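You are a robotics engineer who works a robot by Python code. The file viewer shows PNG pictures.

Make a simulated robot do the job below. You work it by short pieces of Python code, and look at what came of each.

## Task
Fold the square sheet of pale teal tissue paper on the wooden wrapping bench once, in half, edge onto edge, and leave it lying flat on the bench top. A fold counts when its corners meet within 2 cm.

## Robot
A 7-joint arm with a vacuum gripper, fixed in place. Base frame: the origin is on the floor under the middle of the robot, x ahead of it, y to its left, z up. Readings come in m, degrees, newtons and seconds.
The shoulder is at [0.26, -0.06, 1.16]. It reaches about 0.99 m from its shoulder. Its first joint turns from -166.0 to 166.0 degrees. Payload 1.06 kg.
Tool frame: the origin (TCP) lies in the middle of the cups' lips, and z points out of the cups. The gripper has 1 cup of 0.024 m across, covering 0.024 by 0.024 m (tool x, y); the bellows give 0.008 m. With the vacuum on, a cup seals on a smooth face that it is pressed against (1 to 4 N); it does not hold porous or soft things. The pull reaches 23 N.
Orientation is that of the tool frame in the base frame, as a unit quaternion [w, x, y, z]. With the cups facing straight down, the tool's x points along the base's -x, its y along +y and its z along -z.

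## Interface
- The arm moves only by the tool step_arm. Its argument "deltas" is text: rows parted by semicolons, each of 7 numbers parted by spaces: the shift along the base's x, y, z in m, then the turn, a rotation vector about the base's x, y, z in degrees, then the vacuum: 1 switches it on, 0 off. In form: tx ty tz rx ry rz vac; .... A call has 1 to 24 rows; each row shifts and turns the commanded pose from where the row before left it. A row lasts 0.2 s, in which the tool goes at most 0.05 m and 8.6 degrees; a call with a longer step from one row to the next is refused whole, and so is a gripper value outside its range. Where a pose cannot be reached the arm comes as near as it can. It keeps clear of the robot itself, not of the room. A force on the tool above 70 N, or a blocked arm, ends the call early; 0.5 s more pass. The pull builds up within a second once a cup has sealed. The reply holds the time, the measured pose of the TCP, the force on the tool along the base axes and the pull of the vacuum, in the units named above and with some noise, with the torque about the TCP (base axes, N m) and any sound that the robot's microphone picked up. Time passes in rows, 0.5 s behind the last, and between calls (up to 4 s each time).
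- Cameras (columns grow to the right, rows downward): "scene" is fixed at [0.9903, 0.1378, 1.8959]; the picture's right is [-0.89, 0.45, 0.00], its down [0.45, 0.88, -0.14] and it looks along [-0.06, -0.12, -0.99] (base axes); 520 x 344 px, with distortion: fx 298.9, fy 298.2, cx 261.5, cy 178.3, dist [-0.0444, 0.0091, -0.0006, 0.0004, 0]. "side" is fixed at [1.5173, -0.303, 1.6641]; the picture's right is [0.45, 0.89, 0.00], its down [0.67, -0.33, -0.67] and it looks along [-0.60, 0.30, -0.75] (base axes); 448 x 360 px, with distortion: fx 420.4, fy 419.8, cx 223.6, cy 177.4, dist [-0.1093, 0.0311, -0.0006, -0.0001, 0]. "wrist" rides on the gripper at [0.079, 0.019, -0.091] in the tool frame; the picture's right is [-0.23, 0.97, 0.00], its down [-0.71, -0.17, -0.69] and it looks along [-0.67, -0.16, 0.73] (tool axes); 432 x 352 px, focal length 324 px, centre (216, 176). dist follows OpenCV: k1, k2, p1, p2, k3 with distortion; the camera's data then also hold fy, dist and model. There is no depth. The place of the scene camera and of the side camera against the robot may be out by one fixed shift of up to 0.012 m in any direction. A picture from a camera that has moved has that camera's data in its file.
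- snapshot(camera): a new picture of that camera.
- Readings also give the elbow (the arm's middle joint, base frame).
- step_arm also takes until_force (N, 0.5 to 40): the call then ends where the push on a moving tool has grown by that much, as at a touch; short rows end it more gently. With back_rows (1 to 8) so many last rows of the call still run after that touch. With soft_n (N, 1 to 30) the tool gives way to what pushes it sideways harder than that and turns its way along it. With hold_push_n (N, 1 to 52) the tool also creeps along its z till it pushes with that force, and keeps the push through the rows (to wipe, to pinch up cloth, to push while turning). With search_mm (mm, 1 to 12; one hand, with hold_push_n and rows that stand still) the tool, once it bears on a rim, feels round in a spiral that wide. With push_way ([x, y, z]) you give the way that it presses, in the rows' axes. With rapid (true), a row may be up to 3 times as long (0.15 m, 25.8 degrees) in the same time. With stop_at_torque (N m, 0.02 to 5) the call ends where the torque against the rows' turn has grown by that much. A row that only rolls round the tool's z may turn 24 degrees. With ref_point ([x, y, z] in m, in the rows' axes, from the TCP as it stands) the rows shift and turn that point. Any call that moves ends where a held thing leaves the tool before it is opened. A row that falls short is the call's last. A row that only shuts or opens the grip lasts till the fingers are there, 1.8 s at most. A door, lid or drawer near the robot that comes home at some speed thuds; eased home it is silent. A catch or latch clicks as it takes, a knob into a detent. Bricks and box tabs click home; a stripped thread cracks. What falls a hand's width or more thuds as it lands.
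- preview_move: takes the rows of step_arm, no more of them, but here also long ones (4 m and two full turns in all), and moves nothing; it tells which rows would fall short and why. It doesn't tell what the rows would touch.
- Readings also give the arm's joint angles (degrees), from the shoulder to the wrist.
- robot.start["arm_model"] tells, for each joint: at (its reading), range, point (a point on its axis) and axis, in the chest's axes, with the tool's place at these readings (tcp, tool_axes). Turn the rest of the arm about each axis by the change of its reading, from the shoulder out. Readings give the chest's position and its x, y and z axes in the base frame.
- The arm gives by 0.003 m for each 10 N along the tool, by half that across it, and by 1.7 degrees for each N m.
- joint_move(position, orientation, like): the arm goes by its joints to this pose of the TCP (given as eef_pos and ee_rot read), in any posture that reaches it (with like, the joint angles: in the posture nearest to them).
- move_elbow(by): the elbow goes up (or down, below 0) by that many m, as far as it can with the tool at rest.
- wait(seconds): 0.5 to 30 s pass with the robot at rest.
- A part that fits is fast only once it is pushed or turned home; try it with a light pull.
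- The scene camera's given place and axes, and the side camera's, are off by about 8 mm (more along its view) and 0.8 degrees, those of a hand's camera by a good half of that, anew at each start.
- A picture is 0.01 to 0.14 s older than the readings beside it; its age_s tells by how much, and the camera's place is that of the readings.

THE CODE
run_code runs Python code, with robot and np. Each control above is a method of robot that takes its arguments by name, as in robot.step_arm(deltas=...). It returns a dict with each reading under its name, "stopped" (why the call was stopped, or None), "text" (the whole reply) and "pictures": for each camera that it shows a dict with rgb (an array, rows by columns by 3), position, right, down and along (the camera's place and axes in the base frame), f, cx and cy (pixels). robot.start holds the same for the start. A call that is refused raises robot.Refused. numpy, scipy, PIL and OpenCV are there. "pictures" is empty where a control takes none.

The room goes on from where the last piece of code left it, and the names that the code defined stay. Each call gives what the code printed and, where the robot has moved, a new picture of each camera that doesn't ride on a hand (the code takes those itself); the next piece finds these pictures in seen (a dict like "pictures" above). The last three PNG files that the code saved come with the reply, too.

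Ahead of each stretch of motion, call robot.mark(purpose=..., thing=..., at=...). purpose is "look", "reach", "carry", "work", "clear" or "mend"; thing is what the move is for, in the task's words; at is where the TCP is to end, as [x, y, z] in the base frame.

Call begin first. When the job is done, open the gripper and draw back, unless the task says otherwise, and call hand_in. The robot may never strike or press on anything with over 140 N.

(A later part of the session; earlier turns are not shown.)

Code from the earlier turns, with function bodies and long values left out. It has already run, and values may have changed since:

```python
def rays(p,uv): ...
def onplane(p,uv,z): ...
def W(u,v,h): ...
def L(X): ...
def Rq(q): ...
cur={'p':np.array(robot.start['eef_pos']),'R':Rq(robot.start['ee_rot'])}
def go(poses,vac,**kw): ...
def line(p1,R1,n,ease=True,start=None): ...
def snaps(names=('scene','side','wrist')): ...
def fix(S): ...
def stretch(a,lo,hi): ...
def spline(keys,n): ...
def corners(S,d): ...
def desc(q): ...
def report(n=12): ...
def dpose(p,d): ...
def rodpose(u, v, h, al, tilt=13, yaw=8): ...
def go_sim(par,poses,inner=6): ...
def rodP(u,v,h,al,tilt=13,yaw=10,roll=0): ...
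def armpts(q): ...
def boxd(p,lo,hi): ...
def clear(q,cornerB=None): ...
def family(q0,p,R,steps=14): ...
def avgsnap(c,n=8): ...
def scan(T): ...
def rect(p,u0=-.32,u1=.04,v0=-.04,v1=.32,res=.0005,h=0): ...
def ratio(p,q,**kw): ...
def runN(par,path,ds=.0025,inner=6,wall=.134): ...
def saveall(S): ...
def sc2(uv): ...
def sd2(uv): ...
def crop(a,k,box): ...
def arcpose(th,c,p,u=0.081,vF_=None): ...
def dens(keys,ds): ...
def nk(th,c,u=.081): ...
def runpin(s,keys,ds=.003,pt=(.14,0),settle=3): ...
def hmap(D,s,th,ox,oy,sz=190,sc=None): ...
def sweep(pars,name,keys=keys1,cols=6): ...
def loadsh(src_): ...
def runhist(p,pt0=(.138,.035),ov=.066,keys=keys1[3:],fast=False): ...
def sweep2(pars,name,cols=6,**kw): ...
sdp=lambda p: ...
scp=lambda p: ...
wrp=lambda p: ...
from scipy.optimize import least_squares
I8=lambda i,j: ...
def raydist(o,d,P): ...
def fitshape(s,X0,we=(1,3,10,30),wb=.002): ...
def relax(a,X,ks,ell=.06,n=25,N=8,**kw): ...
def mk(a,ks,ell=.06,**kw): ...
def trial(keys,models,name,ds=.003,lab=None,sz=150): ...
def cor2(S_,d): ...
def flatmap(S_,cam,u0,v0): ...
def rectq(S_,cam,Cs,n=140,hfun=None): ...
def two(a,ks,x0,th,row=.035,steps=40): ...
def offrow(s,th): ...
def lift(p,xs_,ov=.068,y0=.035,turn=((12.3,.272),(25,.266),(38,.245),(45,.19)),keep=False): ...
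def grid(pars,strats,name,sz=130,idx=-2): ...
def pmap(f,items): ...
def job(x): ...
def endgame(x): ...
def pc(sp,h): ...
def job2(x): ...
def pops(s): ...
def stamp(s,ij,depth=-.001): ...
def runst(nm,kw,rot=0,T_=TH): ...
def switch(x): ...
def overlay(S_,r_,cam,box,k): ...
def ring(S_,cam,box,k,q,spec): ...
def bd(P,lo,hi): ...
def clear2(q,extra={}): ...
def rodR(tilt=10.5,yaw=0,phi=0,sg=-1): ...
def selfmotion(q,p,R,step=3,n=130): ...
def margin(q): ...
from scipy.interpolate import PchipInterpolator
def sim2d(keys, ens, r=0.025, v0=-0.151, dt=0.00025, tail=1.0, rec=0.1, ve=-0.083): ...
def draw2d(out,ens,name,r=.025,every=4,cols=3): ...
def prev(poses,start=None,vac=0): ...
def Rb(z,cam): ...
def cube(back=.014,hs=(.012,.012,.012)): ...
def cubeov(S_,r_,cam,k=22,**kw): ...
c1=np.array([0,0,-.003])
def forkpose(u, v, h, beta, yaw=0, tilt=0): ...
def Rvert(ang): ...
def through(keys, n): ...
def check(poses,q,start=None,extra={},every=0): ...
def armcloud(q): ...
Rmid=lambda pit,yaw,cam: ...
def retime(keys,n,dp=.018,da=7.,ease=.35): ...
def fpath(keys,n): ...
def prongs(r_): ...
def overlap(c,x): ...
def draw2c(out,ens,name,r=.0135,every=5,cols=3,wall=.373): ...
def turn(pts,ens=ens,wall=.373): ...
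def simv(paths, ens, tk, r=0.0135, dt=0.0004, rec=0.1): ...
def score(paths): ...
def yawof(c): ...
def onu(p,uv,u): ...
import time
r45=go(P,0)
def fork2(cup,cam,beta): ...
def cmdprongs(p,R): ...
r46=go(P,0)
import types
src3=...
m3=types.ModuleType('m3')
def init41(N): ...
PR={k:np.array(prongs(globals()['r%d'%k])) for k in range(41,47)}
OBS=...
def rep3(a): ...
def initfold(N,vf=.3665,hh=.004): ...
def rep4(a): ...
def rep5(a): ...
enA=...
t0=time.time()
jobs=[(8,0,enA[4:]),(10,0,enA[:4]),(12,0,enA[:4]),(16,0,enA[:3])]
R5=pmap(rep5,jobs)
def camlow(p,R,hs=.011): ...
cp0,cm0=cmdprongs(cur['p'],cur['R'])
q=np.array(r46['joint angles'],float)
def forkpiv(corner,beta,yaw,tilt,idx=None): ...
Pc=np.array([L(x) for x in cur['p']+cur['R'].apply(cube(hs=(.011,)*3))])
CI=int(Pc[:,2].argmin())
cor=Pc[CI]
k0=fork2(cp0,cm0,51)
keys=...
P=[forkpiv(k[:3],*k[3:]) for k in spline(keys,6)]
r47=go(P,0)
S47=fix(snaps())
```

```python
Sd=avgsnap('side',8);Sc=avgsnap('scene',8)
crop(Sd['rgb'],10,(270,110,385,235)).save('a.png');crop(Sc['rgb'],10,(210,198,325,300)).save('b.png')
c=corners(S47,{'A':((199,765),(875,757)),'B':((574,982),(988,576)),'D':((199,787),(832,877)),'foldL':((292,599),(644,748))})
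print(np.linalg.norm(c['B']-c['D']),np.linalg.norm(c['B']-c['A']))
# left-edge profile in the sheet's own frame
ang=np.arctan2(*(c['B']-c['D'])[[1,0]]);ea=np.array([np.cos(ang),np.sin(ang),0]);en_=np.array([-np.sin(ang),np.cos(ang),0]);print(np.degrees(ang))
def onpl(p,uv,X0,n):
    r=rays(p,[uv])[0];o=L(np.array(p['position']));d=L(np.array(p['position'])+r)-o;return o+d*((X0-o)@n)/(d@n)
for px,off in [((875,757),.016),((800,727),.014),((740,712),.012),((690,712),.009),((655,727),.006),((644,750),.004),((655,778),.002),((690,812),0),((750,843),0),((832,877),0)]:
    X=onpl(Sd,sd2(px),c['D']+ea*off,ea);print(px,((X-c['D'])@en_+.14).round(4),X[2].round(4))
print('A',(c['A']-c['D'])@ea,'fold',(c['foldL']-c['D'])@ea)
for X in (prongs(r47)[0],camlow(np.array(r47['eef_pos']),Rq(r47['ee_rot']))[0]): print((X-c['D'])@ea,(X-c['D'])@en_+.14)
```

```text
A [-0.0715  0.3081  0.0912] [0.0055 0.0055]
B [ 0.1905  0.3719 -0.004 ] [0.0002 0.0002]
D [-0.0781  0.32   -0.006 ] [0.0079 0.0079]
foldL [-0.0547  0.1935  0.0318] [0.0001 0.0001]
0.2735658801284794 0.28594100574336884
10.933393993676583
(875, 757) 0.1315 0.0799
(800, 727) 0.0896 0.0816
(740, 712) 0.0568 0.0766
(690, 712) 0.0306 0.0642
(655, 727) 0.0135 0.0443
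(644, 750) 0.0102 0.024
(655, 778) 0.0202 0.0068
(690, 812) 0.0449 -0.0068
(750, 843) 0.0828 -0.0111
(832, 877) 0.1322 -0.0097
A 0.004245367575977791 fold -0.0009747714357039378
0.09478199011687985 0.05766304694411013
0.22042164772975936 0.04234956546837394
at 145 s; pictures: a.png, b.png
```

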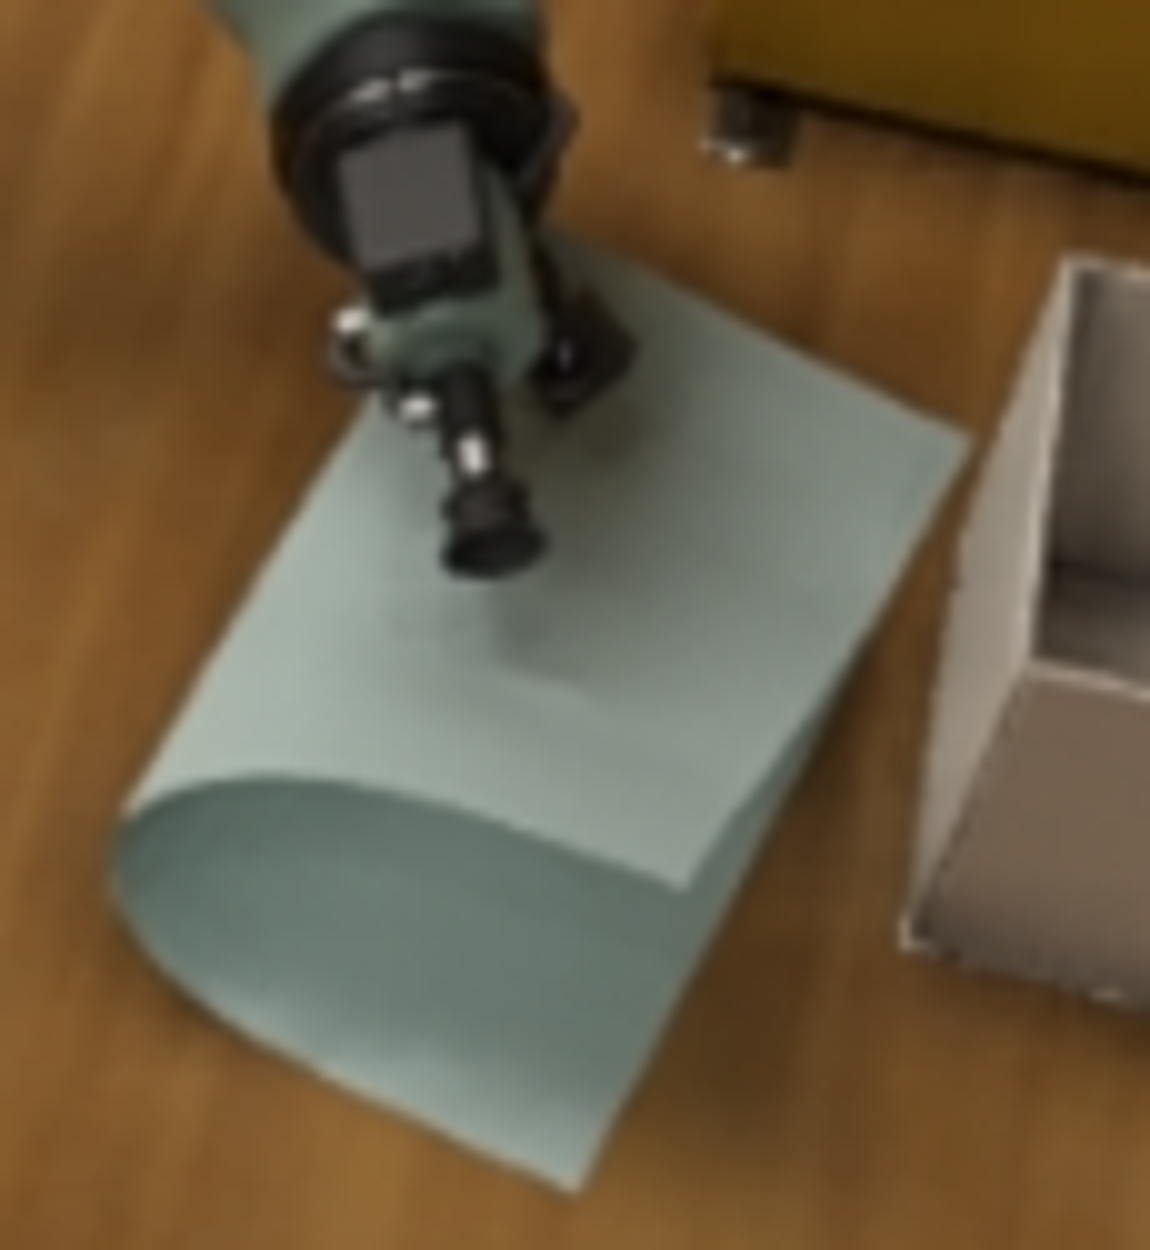

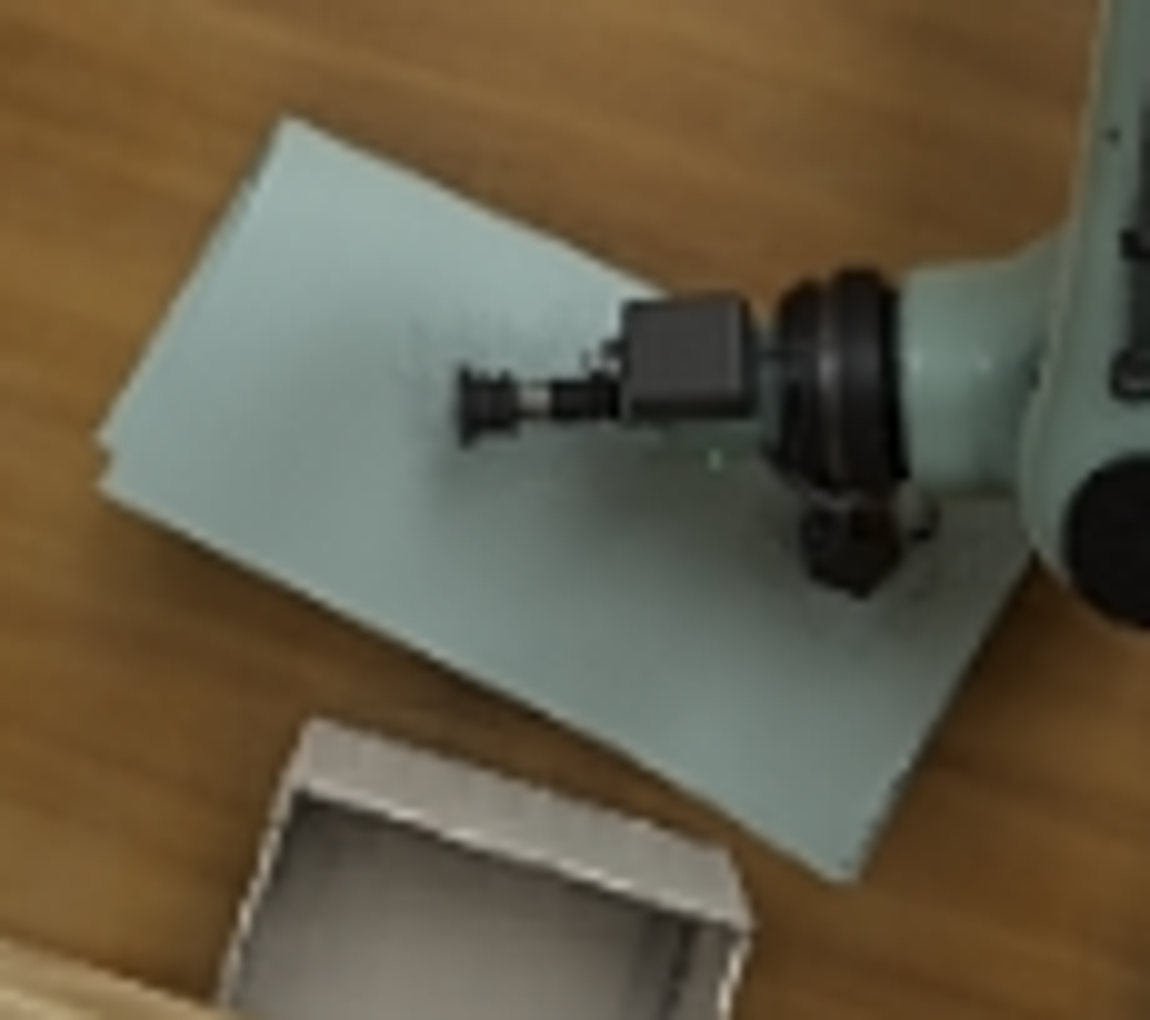

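```python
c=corners(S47,{'A':((199,787),(875,757)),'B':((574,982),(988,576)),'D':((198,763),(832,877)),'foldL':((292,599),(644,748))})
print(np.linalg.norm(c['B']-c['D']),np.linalg.norm(c['B']-c['A']))
ang=np.arctan2(*(c['B']-c['D'])[[1,0]]);ea=np.array([np.cos(ang),np.sin(ang),0]);en_=np.array([-np.sin(ang),np.cos(ang),0]);print(np.degrees(ang))
oa=(c['A']-c['D'])@ea;of=(c['foldL']-c['D'])@ea;print('A',oa,'fold',of)
pr=[]
for px,w in [((875,757),1),((800,727),.95),((740,712),.9),((690,712),.8),((655,727),.65),((644,750),.5),((655,778),.3),((690,812),.1),((750,843),.03),((832,877),0)]:
    X=onpl(Sd,sd2(px),c['D']+ea*oa*w,ea);pr.append(((X-c['D'])@en_+.14,X[2]));print(px,np.round(pr[-1],4))
print('len',np.linalg.norm(np.diff(pr,axis=0),axis=1).cumsum().round(3))
for X in (prongs(r47)[0],camlow(np.array(r47['eef_pos']),Rq(r47['ee_rot']))[0]): print((X-c['D'])@ea,(X-c['D'])@en_+.14)
Dc=c['D'].copy()
Sw=avgsnap('wrist',4);crop(stretch(Sw['rgb'],40,190),3,(0,0,432,260)).save('w.png')
```

```text
A [-0.0679  0.3145  0.0881] [0.0006 0.0006]
B [ 0.1905  0.3719 -0.004 ] [0.0002 0.0002]
D [-0.0827  0.3124 -0.0016] [0.0006 0.0006]
foldL [-0.0547  0.1935  0.0318] [0.0001 0.0001]
0.279608160197033 0.2802611812800174
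12.291281571968277
A 0.014909513453380653 fold 0.0020925329127864296
(875, 757) [0.1383 0.0879]
(800, 727) [0.0966 0.087 ]
(740, 712) [0.0636 0.0797]
(690, 712) [0.037  0.0649]
(655, 727) [0.0197 0.0435]
(644, 750) [0.0165 0.0235]
(655, 778) [0.0269 0.0079]
(690, 812) [ 0.052  -0.0037]
(750, 843) [ 0.0901 -0.0054]
(832, 877) [ 0.1394 -0.0019]
len [0.042 0.076 0.106 0.133 0.154 0.173 0.2   0.238 0.288]
0.09892027008839091 0.06192270421451386
0.2241617556948971 0.04363619106780904
at 145 s; pictures: w.png
```

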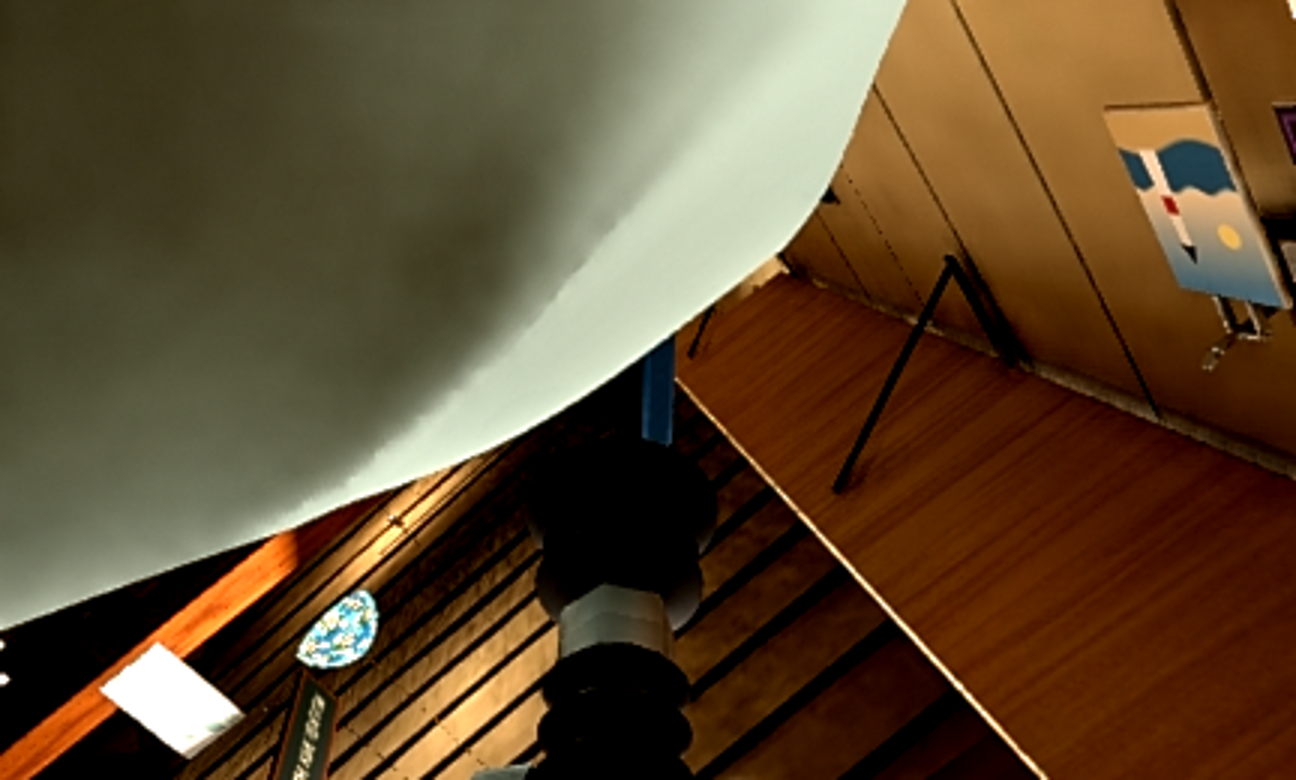

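```python
src3b=src3.replace("vt=vr-vn*nn;fc=Nn*nn-vt*np.minimum(2500*sc,s.mut*Nn/(np.sqrt((vt*vt).sum(0))+1e-9));",
 "vt=vr-vn*nn;xi=s.xi[k][:,None]+vt*dt;xi=xi-(xi*nn).sum(0)*nn;ft=(1e6*xi+500*vt)*sc;sl=np.minimum(1,s.mut*Nn/(np.sqrt((ft*ft).sum(0))+1e-9));fc=Nn*nn-ft*sl;s.xi[k]=(xi*sl*sc).sum(1);")
src3b=src3b.replace("if not on.any(): s.Np[k]*=.99;continue","if not on.any(): s.Np[k]*=.99;s.xi[k]*=0;continue")
src3b=src3b.replace("F[:2]-=V[:2]*np.minimum(1500,s.mub*Nb/(np.hypot(V[0],V[1])+1e-9))","s.xb+=V[:2]*dt;ft=2e5*s.xb+300*V[:2];sl=np.minimum(1,s.mub*Nb/(np.hypot(*ft)+1e-9));F[:2]-=ft*sl;s.xb*=sl")
src3b=src3b.replace("s.V=0*s.X;","s.V=0*s.X;s.xb=0*s.X[:2];s.xi=np.zeros((2,3,s.K));")
m3=types.ModuleType('m3');exec(src3b,m3.__dict__)
def prg(r_):
    a,b=prongs(r_);lo=camlow(np.array(r_['eef_pos']),Rq(r_['ee_rot']))[0];return np.array([a,lo+[0,0,.008]])
PR={k:prg(globals()['r%d'%k]) for k in range(41,48)};PR[45][1,0]=.15
OBS[47]='A(-.068 .315 .088) B(.19 .372 0) D(-.083 .312) tipL(-.055 .194 .032) hL .088'
def rep6(a):
    N,dg,en=a;s=m3.M3(en,N,dg);s.wall=0;s.init(initfold(N));rs=[.0135,.008];out={};s.damp=25;dt=3e-4;s.run([0,.4],[PR[45],PR[45]],rs,dt);s.damp=6;out[45]=([s.rep(j) for j in range(s.K)],s.X.copy())
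    s.run([0,.45,.9,1.1],[PR[45],[PR[45][0]+[0,-.008,.022],PR[46][1]],PR[46],PR[46]],rs,dt);out[46]=([s.rep(j) for j in range(s.K)],s.X.copy())
    s.run([0,.4,.9],[PR[46],PR[47],PR[47]],rs,dt);out[47]=([s.rep(j) for j in range(s.K)],s.X.copy())
    return out
mk_=lambda l:[(kb,lin,.3,1.,3e5,9) for kb,lin in l]
jobs=[(8,0,mk_([(1,0),(1.5,0),(.2,1),(.35,1),(.6,1)])),(8,1,mk_([(1,0),(1.5,0),(.2,1),(.35,1),(.6,1)])),(10,0,mk_([(.45,0),(.6,0),(.9,0)])),(10,1,mk_([(.45,0),(.6,0),(.9,0)])),(12,0,mk_([(.2,0),(.3,0),(.5,0)])),(12,1,mk_([(.2,0),(.3,0),(.5,0)]))]
t0=time.time();R6=pmap(rep6,jobs);print(time.time()-t0)
def prt(R_,jobs,ks):
  for k in ks:
    print(k,OBS.get(k))
    for jb,Rr in zip(jobs,R_):
        for j,e in enumerate(jb[2]): print(' ',*jb[:2],*e[:2],Rr[k][0][j].replace('0.','.').replace('-.000','0').replace('.000','0'))
prt(R6,jobs,(45,46,47))
```

```text
A(-.063 .367 0) B(.217 .367 .003) D(-.064 .366 0) midL(-.063 .227 .009) midR(.217 .228 .001) hL .010 hR .009 N [.15 .1 ]
  8 1 0.2 1 A(-.061 .366 0) B(.218 .364 .002) D(-.073 .351 0) midL(-.063 .234 .035) midR(.216 .232 0) hL .035 hR .020 N [.45 .59]
  8 1 0.35 1 A(-.061 .367 0) B(.218 .364 .004) D(-.079 .339 0) midL(-.062 .236 .042) midR(.216 .235 0) hL .042 hR .024 N [.77 1.11]
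  8 1 0.6 1 A(-.053 .367 .002) B(.225 .362 .010) D(-.082 .323 0) midL(-.055 .240 .048) midR(.218 .238 0) hL .048 hR .028 N [1.19 2.03]
  10 0 0.45 0 A(-.064 .367 0) B(.215 .368 0) D(-.063 .367 0) midL(-.063 .227 0) midR(.217 .228 .001) hL .001 hR .001 N [. .]
  10 0 0.6 0 A(-.065 .364 .002) B(.215 .369 0) D(-.063 .367 0) midL(-.063 .227 .002) midR(.217 .229 .009) hL .013 hR .010 N [.16 .09]
  10 0 0.9 0 A(-.065 .364 .007) B(.215 .369 0) D(-.063 .367 0) midL(-.063 .228 .003) midR(.217 .230 .011) hL .018 hR .011 N [.39 .24]
  10 1 0.45 0 A(-.063 .367 0) B(.217 .367 0) D(-.065 .366 0) midL(-.063 .228 .010) midR(.217 .228 0) hL .011 hR .008 N [.04 .02]
  10 1 0.6 0 A(-.063 .367 0) B(.217 .367 0) D(-.065 .366 0) midL(-.063 .228 .013) midR(.217 .229 0) hL .014 hR .008 N [.16 .09]
  10 1 0.9 0 A(-.063 .367 .002) B(.216 .367 .001) D(-.065 .365 0) midL(-.063 .228 .017) midR(.217 .229 .001) hL .018 hR .010 N [.45 .28]
  12 0 0.2 0 A(-.064 .367 0) B(.215 .369 0) D(-.063 .368 0) midL(-.063 .228 0) midR(.217 .228 .001) hL .001 hR .001 N [. .]
  12 0 0.3 0 A(-.066 .364 .003) B(.215 .369 0) D(-.063 .368 0) midL(-.063 .229 .004) midR(.217 .230 .011) hL .020 hR .011 N [.17 .09]
  12 0 0.5 0 A(-.068 .358 .010) B(.211 .371 .001) D(-.062 .369 0) midL(-.064 .231 .008) midR(.217 .232 .017) hL .032 hR .017 N [.66 .44]
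  12 1 0.2 0 A(-.063 .367 0) B(.216 .368 0) D(-.065 .366 0) midL(-.063 .226 .001) midR(.216 .228 0) hL .001 hR .001 N [. .]
  12 1 0.3 0 A(-.062 .368 0) B(.217 .367 0) D(-.065 .365 0) midL(-.063 .231 .020) midR(.217 .229 .001) hL .022 hR .009 N [.21 .12]
  12 1 0.5 0 A(-.062 .370 .005) B(.217 .367 .001) D(-.067 .363 0) midL(-.063 .234 .027) midR(.217 .229 .002) hL .030 hR .012 N [.62 .41]
46 A(-0.082 0.300 0.048) B(0.184 0.377 0.001) D(-.084 .308) tipL(-.049 .18 .019) hL .057
  8 0 1 0 A(-.064 .366 0) B(.216 .368 0) D(-.064 .366 0) midL(-.063 .226 0) midR(.217 .228 .001) hL .001 hR .001 N [. .]
  8 0 1.5 0 A(-.075 .314 .055) B(.194 .377 0) D(-.071 .339 0) midL(-.053 .201 .004) midR(.224 .240 0) hL .055 hR 0 N [.99 .71]
  8 0 0.2 1 A(-.076 .292 .023) B(.189 .381 .002) D(-.047 .363 0) midL(-.045 .222 0) midR(.226 .250 .035) hL .045 hR .035 N [.21 .98]
  8 0 0.35 1 A(-.077 .286 .031) B(.183 .382 .007) D(-.046 .361 0) midL(-.045 .221 0) midR(.225 .253 .038) hL .046 hR .038 N [.42 1.79]
  8 0 0.6 1 A(-.080 .283 .033) B(.180 .380 .003) D(-.039 .356 0) midL(-.044 .216 0) midR(.226 .256 .037) hL .047 hR .037 N [.71 3.03]
  8 1 1 0 A(-.064 .366 0) B(.216 .368 0) D(-.064 .366 0) midL(-.064 .226 .001) midR(.216 .228 0) hL .001 hR .001 N [. .]
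  8 1 1.5 0 A(-.077 .311 .038) B(.190 .381 0) D(-.084 .302 0) midL(-.045 .178 .032) midR(.224 .245 0) hL .044 hR .001 N [.6 .5]
  8 1 0.2 1 A(-.057 .359 0) B(.222 .366 .002) D(-.077 .330 0) midL(-.054 .227 .043) midR(.221 .237 0) hL .043 hR .023 N [.22 .73]
  8 1 0.35 1 A(-.069 .307 0) B(.202 .374 .004) D(-.086 .271 0) midL(-.039 .184 .052) midR(.226 .249 0) hL .052 hR .024 N [.31 1.31]
  8 1 0.6 1 A(-.067 .304 .004) B(.204 .369 .005) D(-.087 .249 0) midL(-.037 .182 .059) midR(.225 .247 0) hL .059 hR .026 N [.47 2.26]
  10 0 0.45 0 A(-.064 .367 0) B(.215 .368 0) D(-.063 .367 0) midL(-.063 .227 0) midR(.217 .228 .001) hL .001 hR .001 N [. .]
  10 0 0.6 0 A(-.083 .311 .045) B(.187 .374 0) D(-.063 .366 0) midL(-.062 .226 .002) midR(.217 .235 0) hL .050 hR .001 N [.82 .64]
  10 0 0.9 0 A(-.088 .300 .049) B(.179 .374 0) D(-.064 .366 0) midL(-.062 .227 0) midR(.214 .236 0) hL .052 hR .001 N [1.31 1.14]
  10 1 0.45 0 A(-.059 .366 .017) B(.219 .367 0) D(-.066 .363 0) midL(-.061 .234 .029) midR(.217 .228 0) hL .042 hR .001 N [.18 .18]
  10 1 0.6 0 A(-.075 .313 .018) B(.195 .378 0) D(-.082 .306 0) midL(-.047 .184 .032) midR(.225 .242 0) hL .044 hR .001 N [.34 .33]
  10 1 0.9 0 A(-.080 .305 .024) B(.187 .380 0) D(-.088 .290 0) midL(-.046 .176 .038) midR(.223 .245 0) hL .049 hR .001 N [.68 .61]
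  12 0 0.2 0 A(-.064 .367 0) B(.215 .369 0) D(-.063 .368 0) midL(-.063 .228 0) midR(.217 .228 .001) hL .001 hR .001 N [. .]
  12 0 0.3 0 A(-.082 .308 .030) B(.189 .373 0) D(-.063 .365 0) midL(-.060 .225 .002) midR(.220 .235 .001) hL .045 hR .001 N [.36 .41]
  12 0 0.5 0 A(-.081 .303 .042) B(.187 .370 0) D(-.062 .367 0) midL(-.061 .227 .002) midR(.220 .232 .005) hL .050 hR .006 N [.73 .86]
  12 1 0.2 0 A(-.063 .367 0) B(.216 .368 0) D(-.065 .366 0) midL(-.063 .226 .001) midR(.216 .228 0) hL .001 hR .001 N [. .]
  12 1 0.3 0 A(-.061 .356 0) B(.218 .368 0) D(-.069 .355 0) midL(-.059 .230 .030) midR(.217 .229 0) hL .042 hR .001 N [.19 .2 ]
  12 1 0.5 0 A(-.076 .304 .009) B(.191 .380 0) D(-.086 .289 0) midL(-.044 .180 .039) midR(.224 .245 0) hL .049 hR .001 N [.4  .54]
47 A(-.068 .315 .088) B(.19 .372 0) D(-.083 .312) tipL(-.055 .194 .032) hL .088
  8 0 1 0 A(-.064 .366 0) B(.216 .368 0) D(-.064 .366 0) midL(-.063 .226 0) midR(.217 .228 .001) hL .001 hR .001 N [. .]
  8 0 1.5 0 A(-.059 .306 .108) B(.195 .376 .014) D(-.070 .344 .002) midL(-.055 .211 .026) midR(.223 .239 -.001) hL .108 hR .014 N [.26 1.58]
  8 0 0.2 1 A(-.072 .301 .038) B(.193 .378 .001) D(-.047 .362 0) midL(-.045 .222 0) midR(.228 .246 .032) hL .052 hR .032 N [.   .71]
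  8 0 0.35 1 A(-.068 .299 .067) B(.188 .379 .003) D(-.046 .359 0) midL(-.043 .220 .008) midR(.227 .250 .036) hL .071 hR .036 N [.   1.34]
  8 0 0.6 1 A(-.067 .301 .074) B(.186 .377 .002) D(-.039 .353 0) midL(-.042 .215 .013) midR(.227 .253 .038) hL .077 hR .038 N [.   2.47]
  8 1 1 0 A(-.064 .366 0) B(.216 .368 0) D(-.064 .366 0) midL(-.064 .226 .001) midR(.216 .228 0) hL .001 hR .001 N [. .]
  8 1 1.5 0 A(-.058 .321 .098) B(.198 .377 .016) D(-.085 .301 0) midL(-.047 .194 .050) midR(.222 .243 0) hL .098 hR .016 N [.52 1.21]
  8 1 0.2 1 A(-.046 .374 0) B(.233 .356 .003) D(-.077 .331 0) midL(-.053 .248 .055) midR(.220 .233 0) hL .055 hR .026 N [.   .67]
  8 1 0.35 1 A(-.057 .341 .009) B(.220 .368 .005) D(-.086 .272 0) midL(-.043 .217 .066) midR(.225 .246 0) hL .066 hR .028 N [.   1.36]
  8 1 0.6 1 A(-.055 .334 .056) B(.213 .365 .005) D(-.088 .250 .002) midL(-.036 .200 .077) midR(.225 .246 0) hL .083 hR .029 N [.   2.28]
  10 0 0.45 0 A(-.064 .367 0) B(.215 .368 0) D(-.063 .367 0) midL(-.063 .227 0) midR(.217 .228 .001) hL .001 hR .001 N [. .]
  10 0 0.6 0 A(-.072 .301 .098) B(.181 .372 .001) D(-.063 .366 0) midL(-.062 .229 .015) midR(.216 .235 0) hL .098 hR .001 N [.02 1.05]
  10 0 0.9 0 A(-.070 .308 .105) B(.184 .372 .005) D(-.063 .368 0) midL(-.063 .232 .018) midR(.214 .234 0) hL .105 hR .005 N [.2  1.53]
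  10 1 0.45 0 A(-.040 .386 .062) B(.227 .361 0) D(-.066 .364 0) midL(-.058 .255 .050) midR(.214 .223 0) hL .072 hR .001 N [.   .42]
  10 1 0.6 0 A(-.058 .332 .078) B(.200 .376 0) D(-.082 .306 0) midL(-.048 .203 .052) midR(.223 .240 0) hL .080 hR 0 N [.05 .63]
  10 1 0.9 0 A(-.062 .312 .086) B(.191 .379 .006) D(-.088 .288 0) midL(-.044 .185 .050) midR(.222 .245 0) hL .086 hR .006 N [.32 .91]
  12 0 0.2 0 A(-.064 .367 0) B(.215 .369 0) D(-.063 .368 0) midL(-.063 .228 0) midR(.217 .228 .001) hL .001 hR .001 N [. .]
  12 0 0.3 0 A(-.075 .313 .067) B(.189 .373 0) D(-.063 .365 0) midL(-.059 .227 .012) midR(.220 .235 0) hL .071 hR .001 N [.   .49]
  12 0 0.5 0 A(-.069 .306 .095) B(.186 .370 0) D(-.062 .367 0) midL(-.061 .230 .016) midR(.218 .232 0) hL .095 hR .001 N [.   .93]
  12 1 0.2 0 A(-.063 .367 0) B(.216 .368 0) D(-.065 .366 0) midL(-.063 .226 .001) midR(.216 .228 0) hL .001 hR .001 N [. .]
  12 1 0.3 0 A(-.046 .382 .016) B(.229 .359 0) D(-.069 .357 0) midL(-.058 .255 .049) midR(.215 .224 0) hL .058 hR .008 N [.   .48]
  12 1 0.5 0 A(-.062 .332 .066) B(.199 .379 0) D(-.086 .289 0) midL(-.044 .200 .058) midR(.224 .245 0) hL .077 hR .002 N [.02 .76]
at 145 s; pictures: none, as the robot has not moved
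```

```python
def SF(a,n,h): return Dc*[1,1,0]+ea*a+en_*(n-.14)+[0,0,h]
prL=np.array([(.138,.088),(.0966,.087),(.0636,.0797),(.037,.0649),(.0205,.0435),(.0175,.027),(.027,.011),(.052,.002),(.09,0),(.1394,0)]);sL=np.r_[0,np.linalg.norm(np.diff(prL,axis=0),axis=1).cumsum()];fL=PchipInterpolator(sL/sL[-1],prL)
def init47(N):
    X=[]
    for j in range(N+1):
        t=j/N;pl=fL(t);pc=np.array([abs(t-.5)*.28,(.002 if t<.5 else 0)+.006*np.exp(-((t-.45)/.07)**2)])
        for i in range(N+1):
            w=max(0,1-i/N/.85);n_,h_=pl*w+pc*(1-w);X.append(SF(.28*i/N+.015*w*pl[1]/.088,n_,h_))
    return np.array(X)
def summ(s,k):
    N=s.N;X=s.X[:,:,k].T.reshape(N+1,N+1,3);return 'dA %.3f dB %.3f hL %.3f hM %.3f hR %.3f'%(np.linalg.norm(X[0,0]-X[N,0]),np.linalg.norm(X[0,N]-X[N,N]),X[:,0,2].max(),X[:,N//2,2].max(),X[:,N,2].max())
cam47=PR[47][1].copy()
def cupat(n,h):
    cm=prongs(r47)[1];a0=(cm-Dc)@ea;n0=(cm-Dc)@en_+.14;return SF(a0-np.sqrt(.134**2-(n-n0)**2-(h-cm[2])**2),n,h)
import copy
def close(a):
    N,dg,en,paths=a;s0=m3.M3(en,N,dg);s0.wall=0;s0.init(init47(N));rs=[.0135,.008];s0.damp=20;dt=3e-4;far=[PR[47][0]+[0,0,.05],cam47];s0.run([0,.5],[far,far],rs,dt);s0.damp=6;out=[[summ(s0,k) for k in range(s0.K)]]
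    for (n0,n1) in paths:
        s=copy.deepcopy(s0);lo=cam47-[0,0,.004]
        s.run([0,.15,.7,.9,1.1],[[cupat(n0,.1),cam47],[cupat(n0,.066),cam47],[cupat(n1-.15*(n1-n0),.025),cam47],[cupat(n1,.015),lo],[cupat(n1,.015),lo]],rs,dt);a_=[summ(s,k) for k in range(s.K)]
        s.run([0,.4,.6],[[cupat(n1,.015),lo]]+[[cupat(n1,.015)+[0,0,.06],lo+[0,0,.06]]]*2,rs,dt);out.append([x+' | '+summ(s,k) for k,x in enumerate(a_)])
    return out
paths=[(.005,.015),(.005,.03),(.02,.02),(.02,.035)]
jobs=[(N,dg,mk_(l),paths) for N,l in ((8,[(1.2,0),(1.5,0)]),(10,[(.6,0),(.9,0)]),(12,[(.35,0),(.5,0)])) for dg in (0,1)]
t0=time.time();R7=pmap(close,jobs);print(time.time()-t0)
for i,pth in enumerate(['start']+paths):
    print(pth)
    for jb,Rr in zip(jobs,R7):
        for k,e in enumerate(jb[2]): print('  ',*jb[:2],e[0],Rr[i][k].replace('0.','.'))
```

```text
196.41684770584106
start
   8 0 1.2 dA .124 dB .020 hL .119 hM .063 hR .017
   8 0 1.5 dA .133 dB .026 hL .128 hM .070 hR .024
   8 1 1.2 dA .142 dB .025 hL .133 hM .090 hR .018
   8 1 1.5 dA .163 dB .044 hL .154 hM .108 hR .034
   10 0 0.6 dA .116 dB .032 hL .099 hM .054 hR .001
   10 0 0.9 dA .137 dB .036 hL .116 hM .070 hR .012
   10 1 0.6 dA .095 dB .013 hL .086 hM .057 hR .000
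   10 1 0.9 dA .130 dB .023 hL .115 hM .076 hR .007
   12 0 0.35 dA .087 dB .023 hL .077 hM .043 hR .004
   12 0 0.5 dA .110 dB .025 hL .096 hM .050 hR .002
   12 1 0.35 dA .051 dB .015 hL .064 hM .041 hR .005
   12 1 0.5 dA .089 dB .028 hL .078 hM .046 hR .015
(0.005, 0.015)
   8 0 1.2 dA .000 dB .000 hL .001 hM .001 hR .001 | dA .000 dB .000 hL .001 hM .001 hR .001
   8 0 1.5 dA .000 dB .000 hL .001 hM .001 hR .001 | dA .000 dB .000 hL .001 hM .001 hR .001
   8 1 1.2 dA .109 dB .031 hL .104 hM .075 hR .030 | dA .274 dB .270 hL .100 hM .105 hR .101
   8 1 1.5 dA .202 dB .084 hL .189 hM .137 hR .067 | dA .279 dB .278 hL .094 hM .108 hR .095
   10 0 0.6 dA .000 dB .000 hL .001 hM .001 hR .001 | dA .000 dB .000 hL .001 hM .001 hR .001
   10 0 0.9 dA .001 dB .000 hL .003 hM .002 hR .001 | dA .001 dB .000 hL .001 hM .001 hR .001
   10 1 0.6 dA .081 dB .009 hL .079 hM .053 hR .008 | dA .144 dB .111 hL .125 hM .114 hR .093
   10 1 0.9 dA .128 dB .022 hL .113 hM .072 hR .005 | dA .249 dB .274 hL .070 hM .085 hR .071
   12 0 0.35 dA .000 dB .000 hL .001 hM .001 hR .001 | dA .000 dB .000 hL .001 hM .001 hR .001
   12 0 0.5 dA .054 dB .010 hL .051 hM .020 hR .002 | dA .266 dB .276 hL .085 hM .116 hR .128
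   12 1 0.35 dA .053 dB .017 hL .064 hM .039 hR .001 | dA .098 dB .082 hL .069 hM .066 hR .059
   12 1 0.5 dA .090 dB .033 hL .075 hM .044 hR .012 | dA .128 dB .098 hL .094 hM .086 hR .076
(0.005, 0.03)
   8 0 1.2 dA .000 dB .000 hL .001 hM .001 hR .000 | dA .000 dB .000 hL .001 hM .001 hR .001
   8 0 1.5 dA .000 dB .000 hL .001 hM .001 hR .001 | dA .000 dB .000 hL .001 hM .001 hR .001
   8 1 1.2 dA .094 dB .024 hL .091 hM .063 hR .023 | dA .273 dB .270 hL .100 hM .112 hR .106
   8 1 1.5 dA .278 dB .279 hL .050 hM .047 hR .039 | dA .279 dB .279 hL .101 hM .114 hR .105
   10 0 0.6 dA .000 dB .000 hL .001 hM .001 hR .001 | dA .000 dB .000 hL .001 hM .001 hR .001
   10 0 0.9 dA .000 dB .000 hL .001 hM .001 hR .001 | dA .000 dB .000 hL .001 hM .001 hR .001
   10 1 0.6 dA .093 dB .021 hL .083 hM .047 hR .000 | dA .134 dB .100 hL .116 hM .107 hR .087
   10 1 0.9 dA .128 dB .022 hL .113 hM .072 hR .005 | dA .254 dB .274 hL .077 hM .084 hR .069
   12 0 0.35 dA .001 dB .000 hL .001 hM .001 hR .001 | dA .001 dB .000 hL .001 hM .001 hR .001
   12 0 0.5 dA .001 dB .001 hL .001 hM .001 hR .001 | dA .001 dB .001 hL .001 hM .001 hR .001
   12 1 0.35 dA .059 dB .029 hL .063 hM .038 hR .004 | dA .099 dB .077 hL .069 hM .064 hR .058
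   12 1 0.5 dA .090 dB .033 hL .075 hM .044 hR .012 | dA .128 dB .098 hL .094 hM .086 hR .076
(0.02, 0.02)
   8 0 1.2 dA .000 dB .000 hL .001 hM .001 hR .000 | dA .000 dB .000 hL .001 hM .001 hR .001
   8 0 1.5 dA .000 dB .000 hL .001 hM .001 hR .001 | dA .000 dB .000 hL .001 hM .001 hR .001
   8 1 1.2 dA .000 dB .000 hL .000 hM .000 hR .001 | dA .000 dB .000 hL .001 hM .001 hR .001
   8 1 1.5 dA .110 dB .046 hL .104 hM .077 hR .045 | dA .279 dB .274 hL .108 hM .112 hR .095
   10 0 0.6 dA .070 dB .036 hL .017 hM .023 hR .008 | dA .135 dB .095 hL .094 hM .090 hR .085
   10 0 0.9 dA .073 dB .037 hL .023 hM .015 hR .023 | dA .160 dB .102 hL .106 hM .101 hR .091
   10 1 0.6 dA .002 dB .001 hL .008 hM .001 hR .001 | dA .001 dB .001 hL .001 hM .001 hR .001
   10 1 0.9 dA .129 dB .021 hL .115 hM .076 hR .006 | dA .261 dB .278 hL .065 hM .088 hR .075
   12 0 0.35 dA .001 dB .001 hL .001 hM .001 hR .001 | dA .001 dB .001 hL .001 hM .001 hR .001
   12 0 0.5 dA .075 dB .039 hL .032 hM .016 hR .017 | dA .138 dB .093 hL .094 hM .089 hR .080
   12 1 0.35 dA .066 dB .028 hL .063 hM .038 hR .004 | dA .098 dB .078 hL .068 hM .064 hR .058
   12 1 0.5 dA .090 dB .033 hL .075 hM .044 hR .012 | dA .128 dB .098 hL .094 hM .086 hR .076
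(0.02, 0.035)
   8 0 1.2 dA .000 dB .000 hL .001 hM .001 hR .001 | dA .000 dB .000 hL .001 hM .001 hR .001
   8 0 1.5 dA .000 dB .000 hL .001 hM .001 hR .001 | dA .000 dB .000 hL .001 hM .001 hR .001
   8 1 1.2 dA .000 dB .000 hL .001 hM .001 hR .001 | dA .000 dB .000 hL .001 hM .001 hR .001
   8 1 1.5 dA .280 dB .279 hL .041 hM .054 hR .034 | dA .279 dB .277 hL .111 hM .112 hR .098
   10 0 0.6 dA .000 dB .000 hL .001 hM .001 hR .001 | dA .000 dB .000 hL .001 hM .001 hR .001
   10 0 0.9 dA .080 dB .040 hL .033 hM .023 hR .012 | dA .139 dB .104 hL .090 hM .085 hR .089
   10 1 0.6 dA .001 dB .001 hL .001 hM .001 hR .001 | dA .001 dB .001 hL .001 hM .001 hR .001
   10 1 0.9 dA .135 dB .023 hL .121 hM .080 hR .008 | dA .264 dB .278 hL .059 hM .091 hR .077
   12 0 0.35 dA .001 dB .000 hL .001 hM .001 hR .001 | dA .001 dB .000 hL .001 hM .001 hR .001
   12 0 0.5 dA .000 dB .000 hL .001 hM .001 hR .001 | dA .000 dB .000 hL .001 hM .001 hR .001
   12 1 0.35 dA .064 dB .030 hL .026 hM .021 hR .009 | dA .099 dB .079 hL .068 hM .064 hR .058
   12 1 0.5 dA .090 dB .033 hL .075 hM .044 hR .012 | dA .128 dB .098 hL .093 hM .086 hR .076
at 145 s; pictures: none, as the robot has not moved
```

```python
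def pivto(corner,n,h,beta):
    def f_(x):
        p,R=forkpiv(corner,beta,*x);c_=L(p+R.apply(c1));return [(c_-Dc)@en_+.14-n,c_[2]-h]
    x=least_squares(f_,[10,-10]).x;return (*corner,beta,*x)
cor1=cor+[0,0,.0008];q=np.array(r47['joint angles'],float)
k0=(*cor1,51,3.968,-23)
keys=[(0,*k0),(.25,*pivto(cor1,.0585,.0795,51)),(.8,*pivto(cor1,.031,.074,50)),(1.2,*pivto(cor1,.0215,.060,49.5)),(1.55,*pivto(cor1,.0225,.047,49)),(2.15,*pivto(cor1,.030,.0305,49)),(2.4,*pivto(cor1,.031,.0285,49))]
P=[forkpiv(k[:3],*k[3:]) for k in spline(keys,12)];qn=check(P,q)
for p,R in P:
    c_=L(p+R.apply(c1));print(np.round([(c_-Dc)@ea,(c_-Dc)@en_+.14,c_[2]],4),camlow(p,R)[:2,2].round(4))
print(prev(P))
```

```text
step 0.012 5.2 margin 24 dq 4 err 0.0000 {'bench': (0.008, 'cam', 0), 'cart': (0.132, 'upper', 10), 'box': (0.088, 'cam', 2), 'disp': (0.06, 'fend', 3), 'shelf': (0.098, 'fend', 4)} 
   q [  0  87  70  57  41 -80 -43] elbow [ 0.14 -0.15  0.27] wrist [0.186 0.185 0.123] fore-end [0.158 0.206 0.181]
[0.0989 0.0596 0.0796] [0.0073 0.0163]
[0.0979 0.0526 0.0789] [0.0073 0.0162]
[0.0965 0.0407 0.0769] [0.0073 0.0159]
[0.0956 0.031  0.074 ] [0.0073 0.0154]
[0.0934 0.0249 0.068 ] [0.0073 0.0145]
[0.0905 0.0215 0.06  ] [0.0073 0.0132]
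[0.0877 0.0217 0.0524] [0.0073 0.012 ]
[0.0854 0.0229 0.0454] [0.0073 0.011 ]
[0.0834 0.0255 0.0388] [0.0073 0.0099]
[0.0819 0.0285 0.0332] [0.0073 0.0091]
[0.0812 0.0303 0.0299] [0.0073 0.0086]
[0.0809 0.031  0.0285] [0.0073 0.0084]
{'stopped': None, 'text': 'every row is in reach', 'every row is in reach': '', 'pictures': {}}
at 145 s; pictures: scene, side
```

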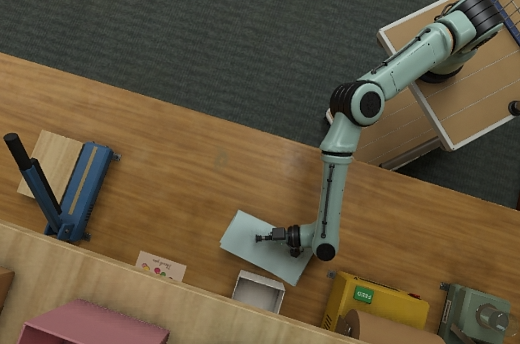

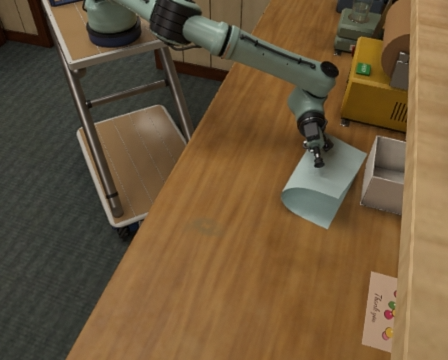

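```python
robot.mark(purpose='work',thing='fold of the tissue paper',at=[float(x) for x in P[-1][0]])
r48=go(P,0)
S48=fix(snaps()); saveall(S48); print(prongs(r48),camlow(np.array(r48['eef_pos']),Rq(r48['ee_rot']))[0])
```

```text
t 147.8 L [0.0156 0.2252 0.0262] z [-0.852  0.188 -0.488] F [0.0, 0.2, -0.4] pull 0.2 stop None q [0.5, 87.2, 70.7, 57.1, 40.9, -80.4, -43.6]
(array([0.01816808, 0.2246051 , 0.02770892]), array([0.14568498, 0.26502871, 0.02453675])) [0.15537062 0.26840757 0.00705042]
at 148 s; pictures: scene, side, wrist.png, scene.png, side.png
```

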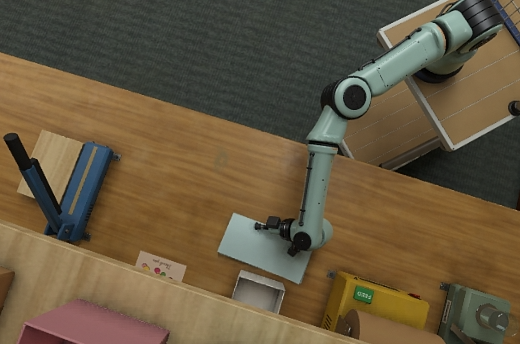

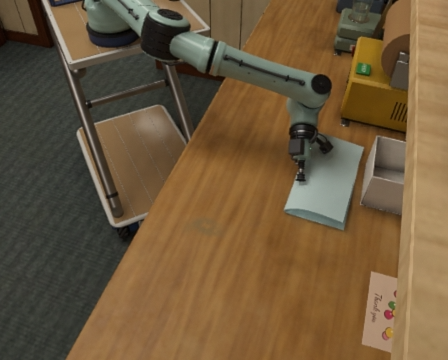

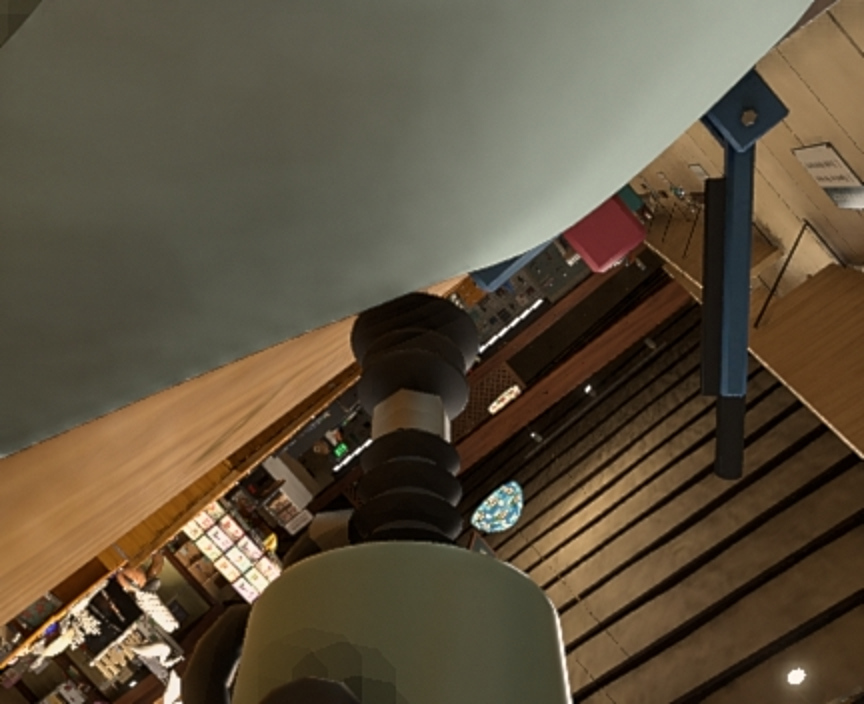

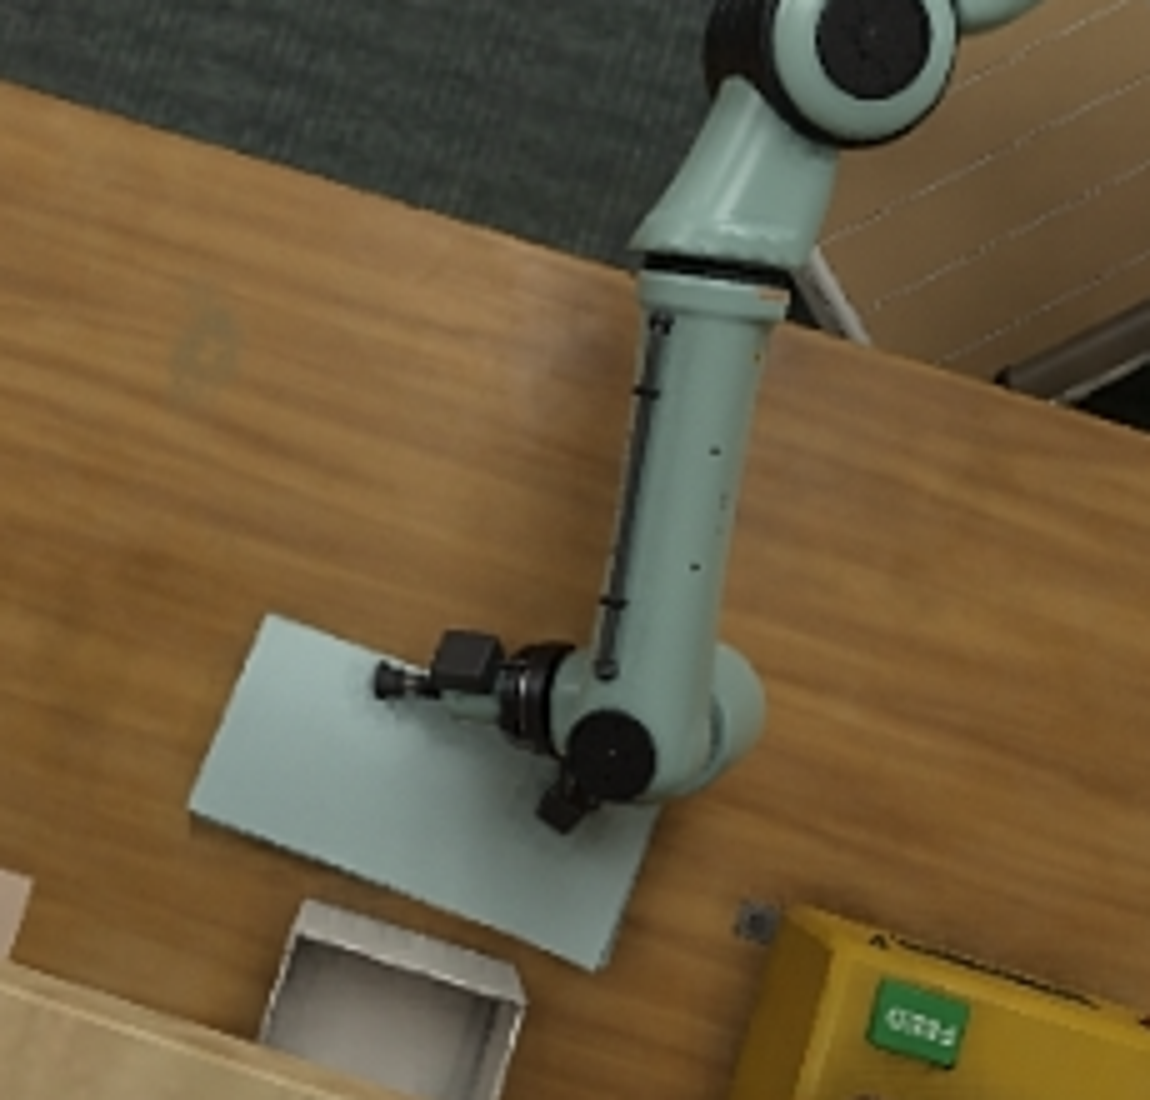

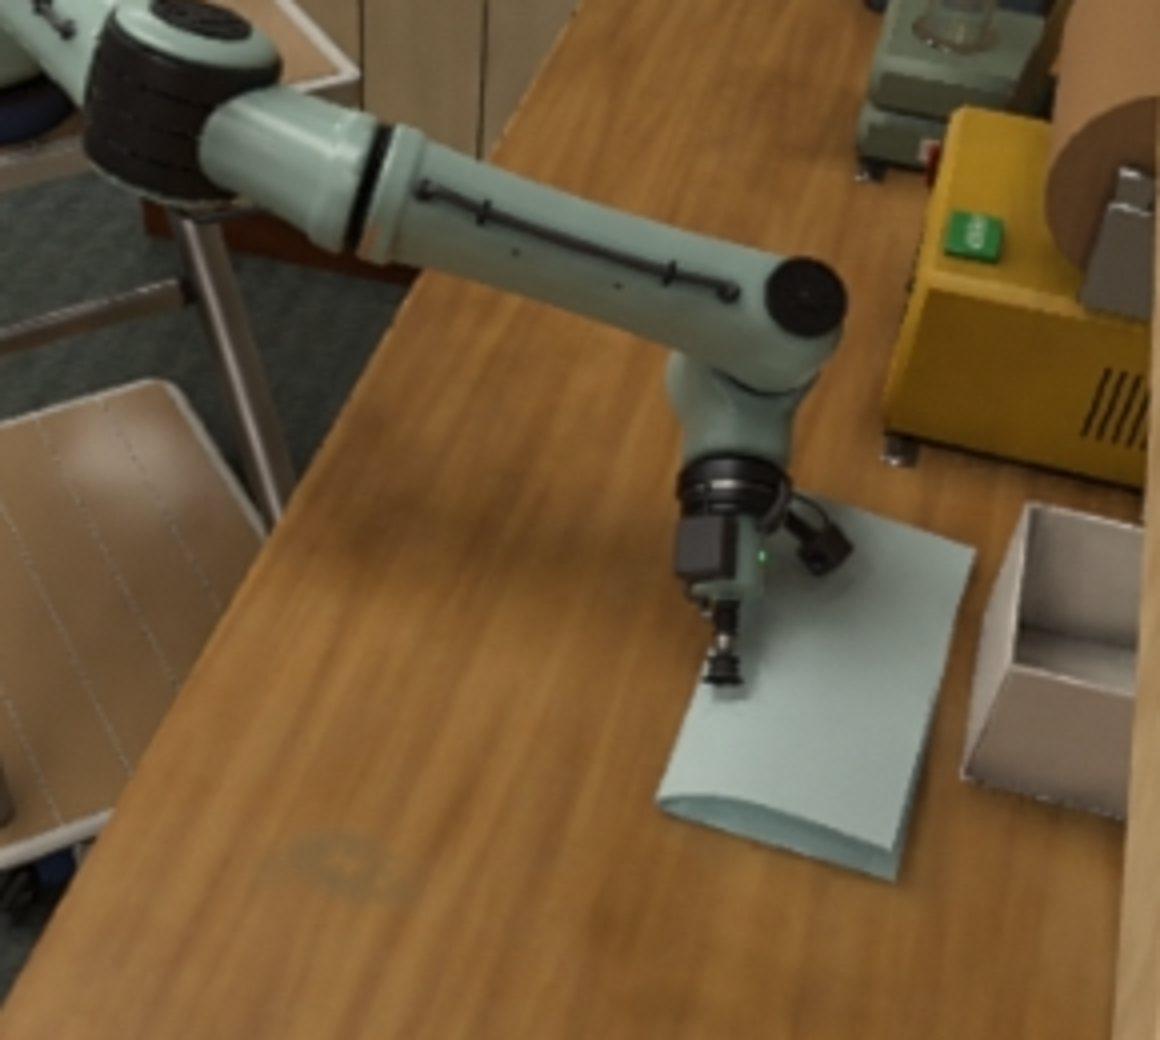

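```python
Sd=avgsnap('side',8);Sc=avgsnap('scene',8)
crop(Sd['rgb'],10,(270,110,385,235)).save('a.png');crop(Sc['rgb'],10,(210,198,325,300)).save('b.png')
c=corners(S48,{'A':((188,807),(892,851)),'B':((594,970),(977,549)),'D':((191,815),(895,881)),'foldL':((269,613),(656,801))})
Dc=L(onplane(Sd,[sd2((895,881))],W(0,0,-.0015)[2])[0]);print('D',Dc)
ang=np.arctan2(*(c['B']-c['A'])[[1,0]]);ea=np.array([np.cos(ang),np.sin(ang),0]);en_=np.array([-np.sin(ang),np.cos(ang),0]);print(np.degrees(ang))
sf=lambda X:np.round([(X-Dc)@ea,(X-Dc)@en_+.14,X[2]],4)
for k in c: print(k,sf(c[k]))
print(sf(prongs(r48)[0]),sf(camlow(np.array(r48['eef_pos']),Rq(r48['ee_rot']))[0]))
for px in [(892,851),(800,816),(740,799),(700,793),(670,795),(656,801),(680,812),(720,827),(780,846),(895,881)]: print(px,sf(onpl(Sd,sd2(px),Dc,ea)))
```

```text
A [-0.0769  0.3377  0.027 ] [0.0003 0.0003]
B [0.1982 0.3595 0.0096] [0.0007 0.0007]
D [-0.0762  0.3455  0.0011] [0. 0.]
foldL [-0.0683  0.2068  0.0055] [0.0002 0.0002]
D [-0.07425319  0.34587177 -0.0015    ]
4.527362362241003
A [-0.0033  0.1321  0.027 ]
B [0.2726 0.1321 0.0096]
D [-0.002   0.1398  0.0011]
foldL [-0.0051  0.0009  0.0055]
[0.0826 0.0118 0.0277] [0.2228 0.0447 0.0071]
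(892, 851) [0.     0.1326 0.023 ]
(800, 816) [0.     0.0799 0.0269]
(740, 799) [0.     0.046  0.0247]
(700, 793) [0.     0.0237 0.0186]
(670, 795) [0.     0.0075 0.0083]
(656, 801) [ 0.      0.0003 -0.001 ]
(680, 812) [ 0.      0.0151 -0.0037]
(720, 827) [ 0.      0.0391 -0.0052]
(780, 846) [ 0.      0.0742 -0.0043]
(895, 881) [ 0.      0.14   -0.0015]
at 148 s; pictures: a.png, b.png
```

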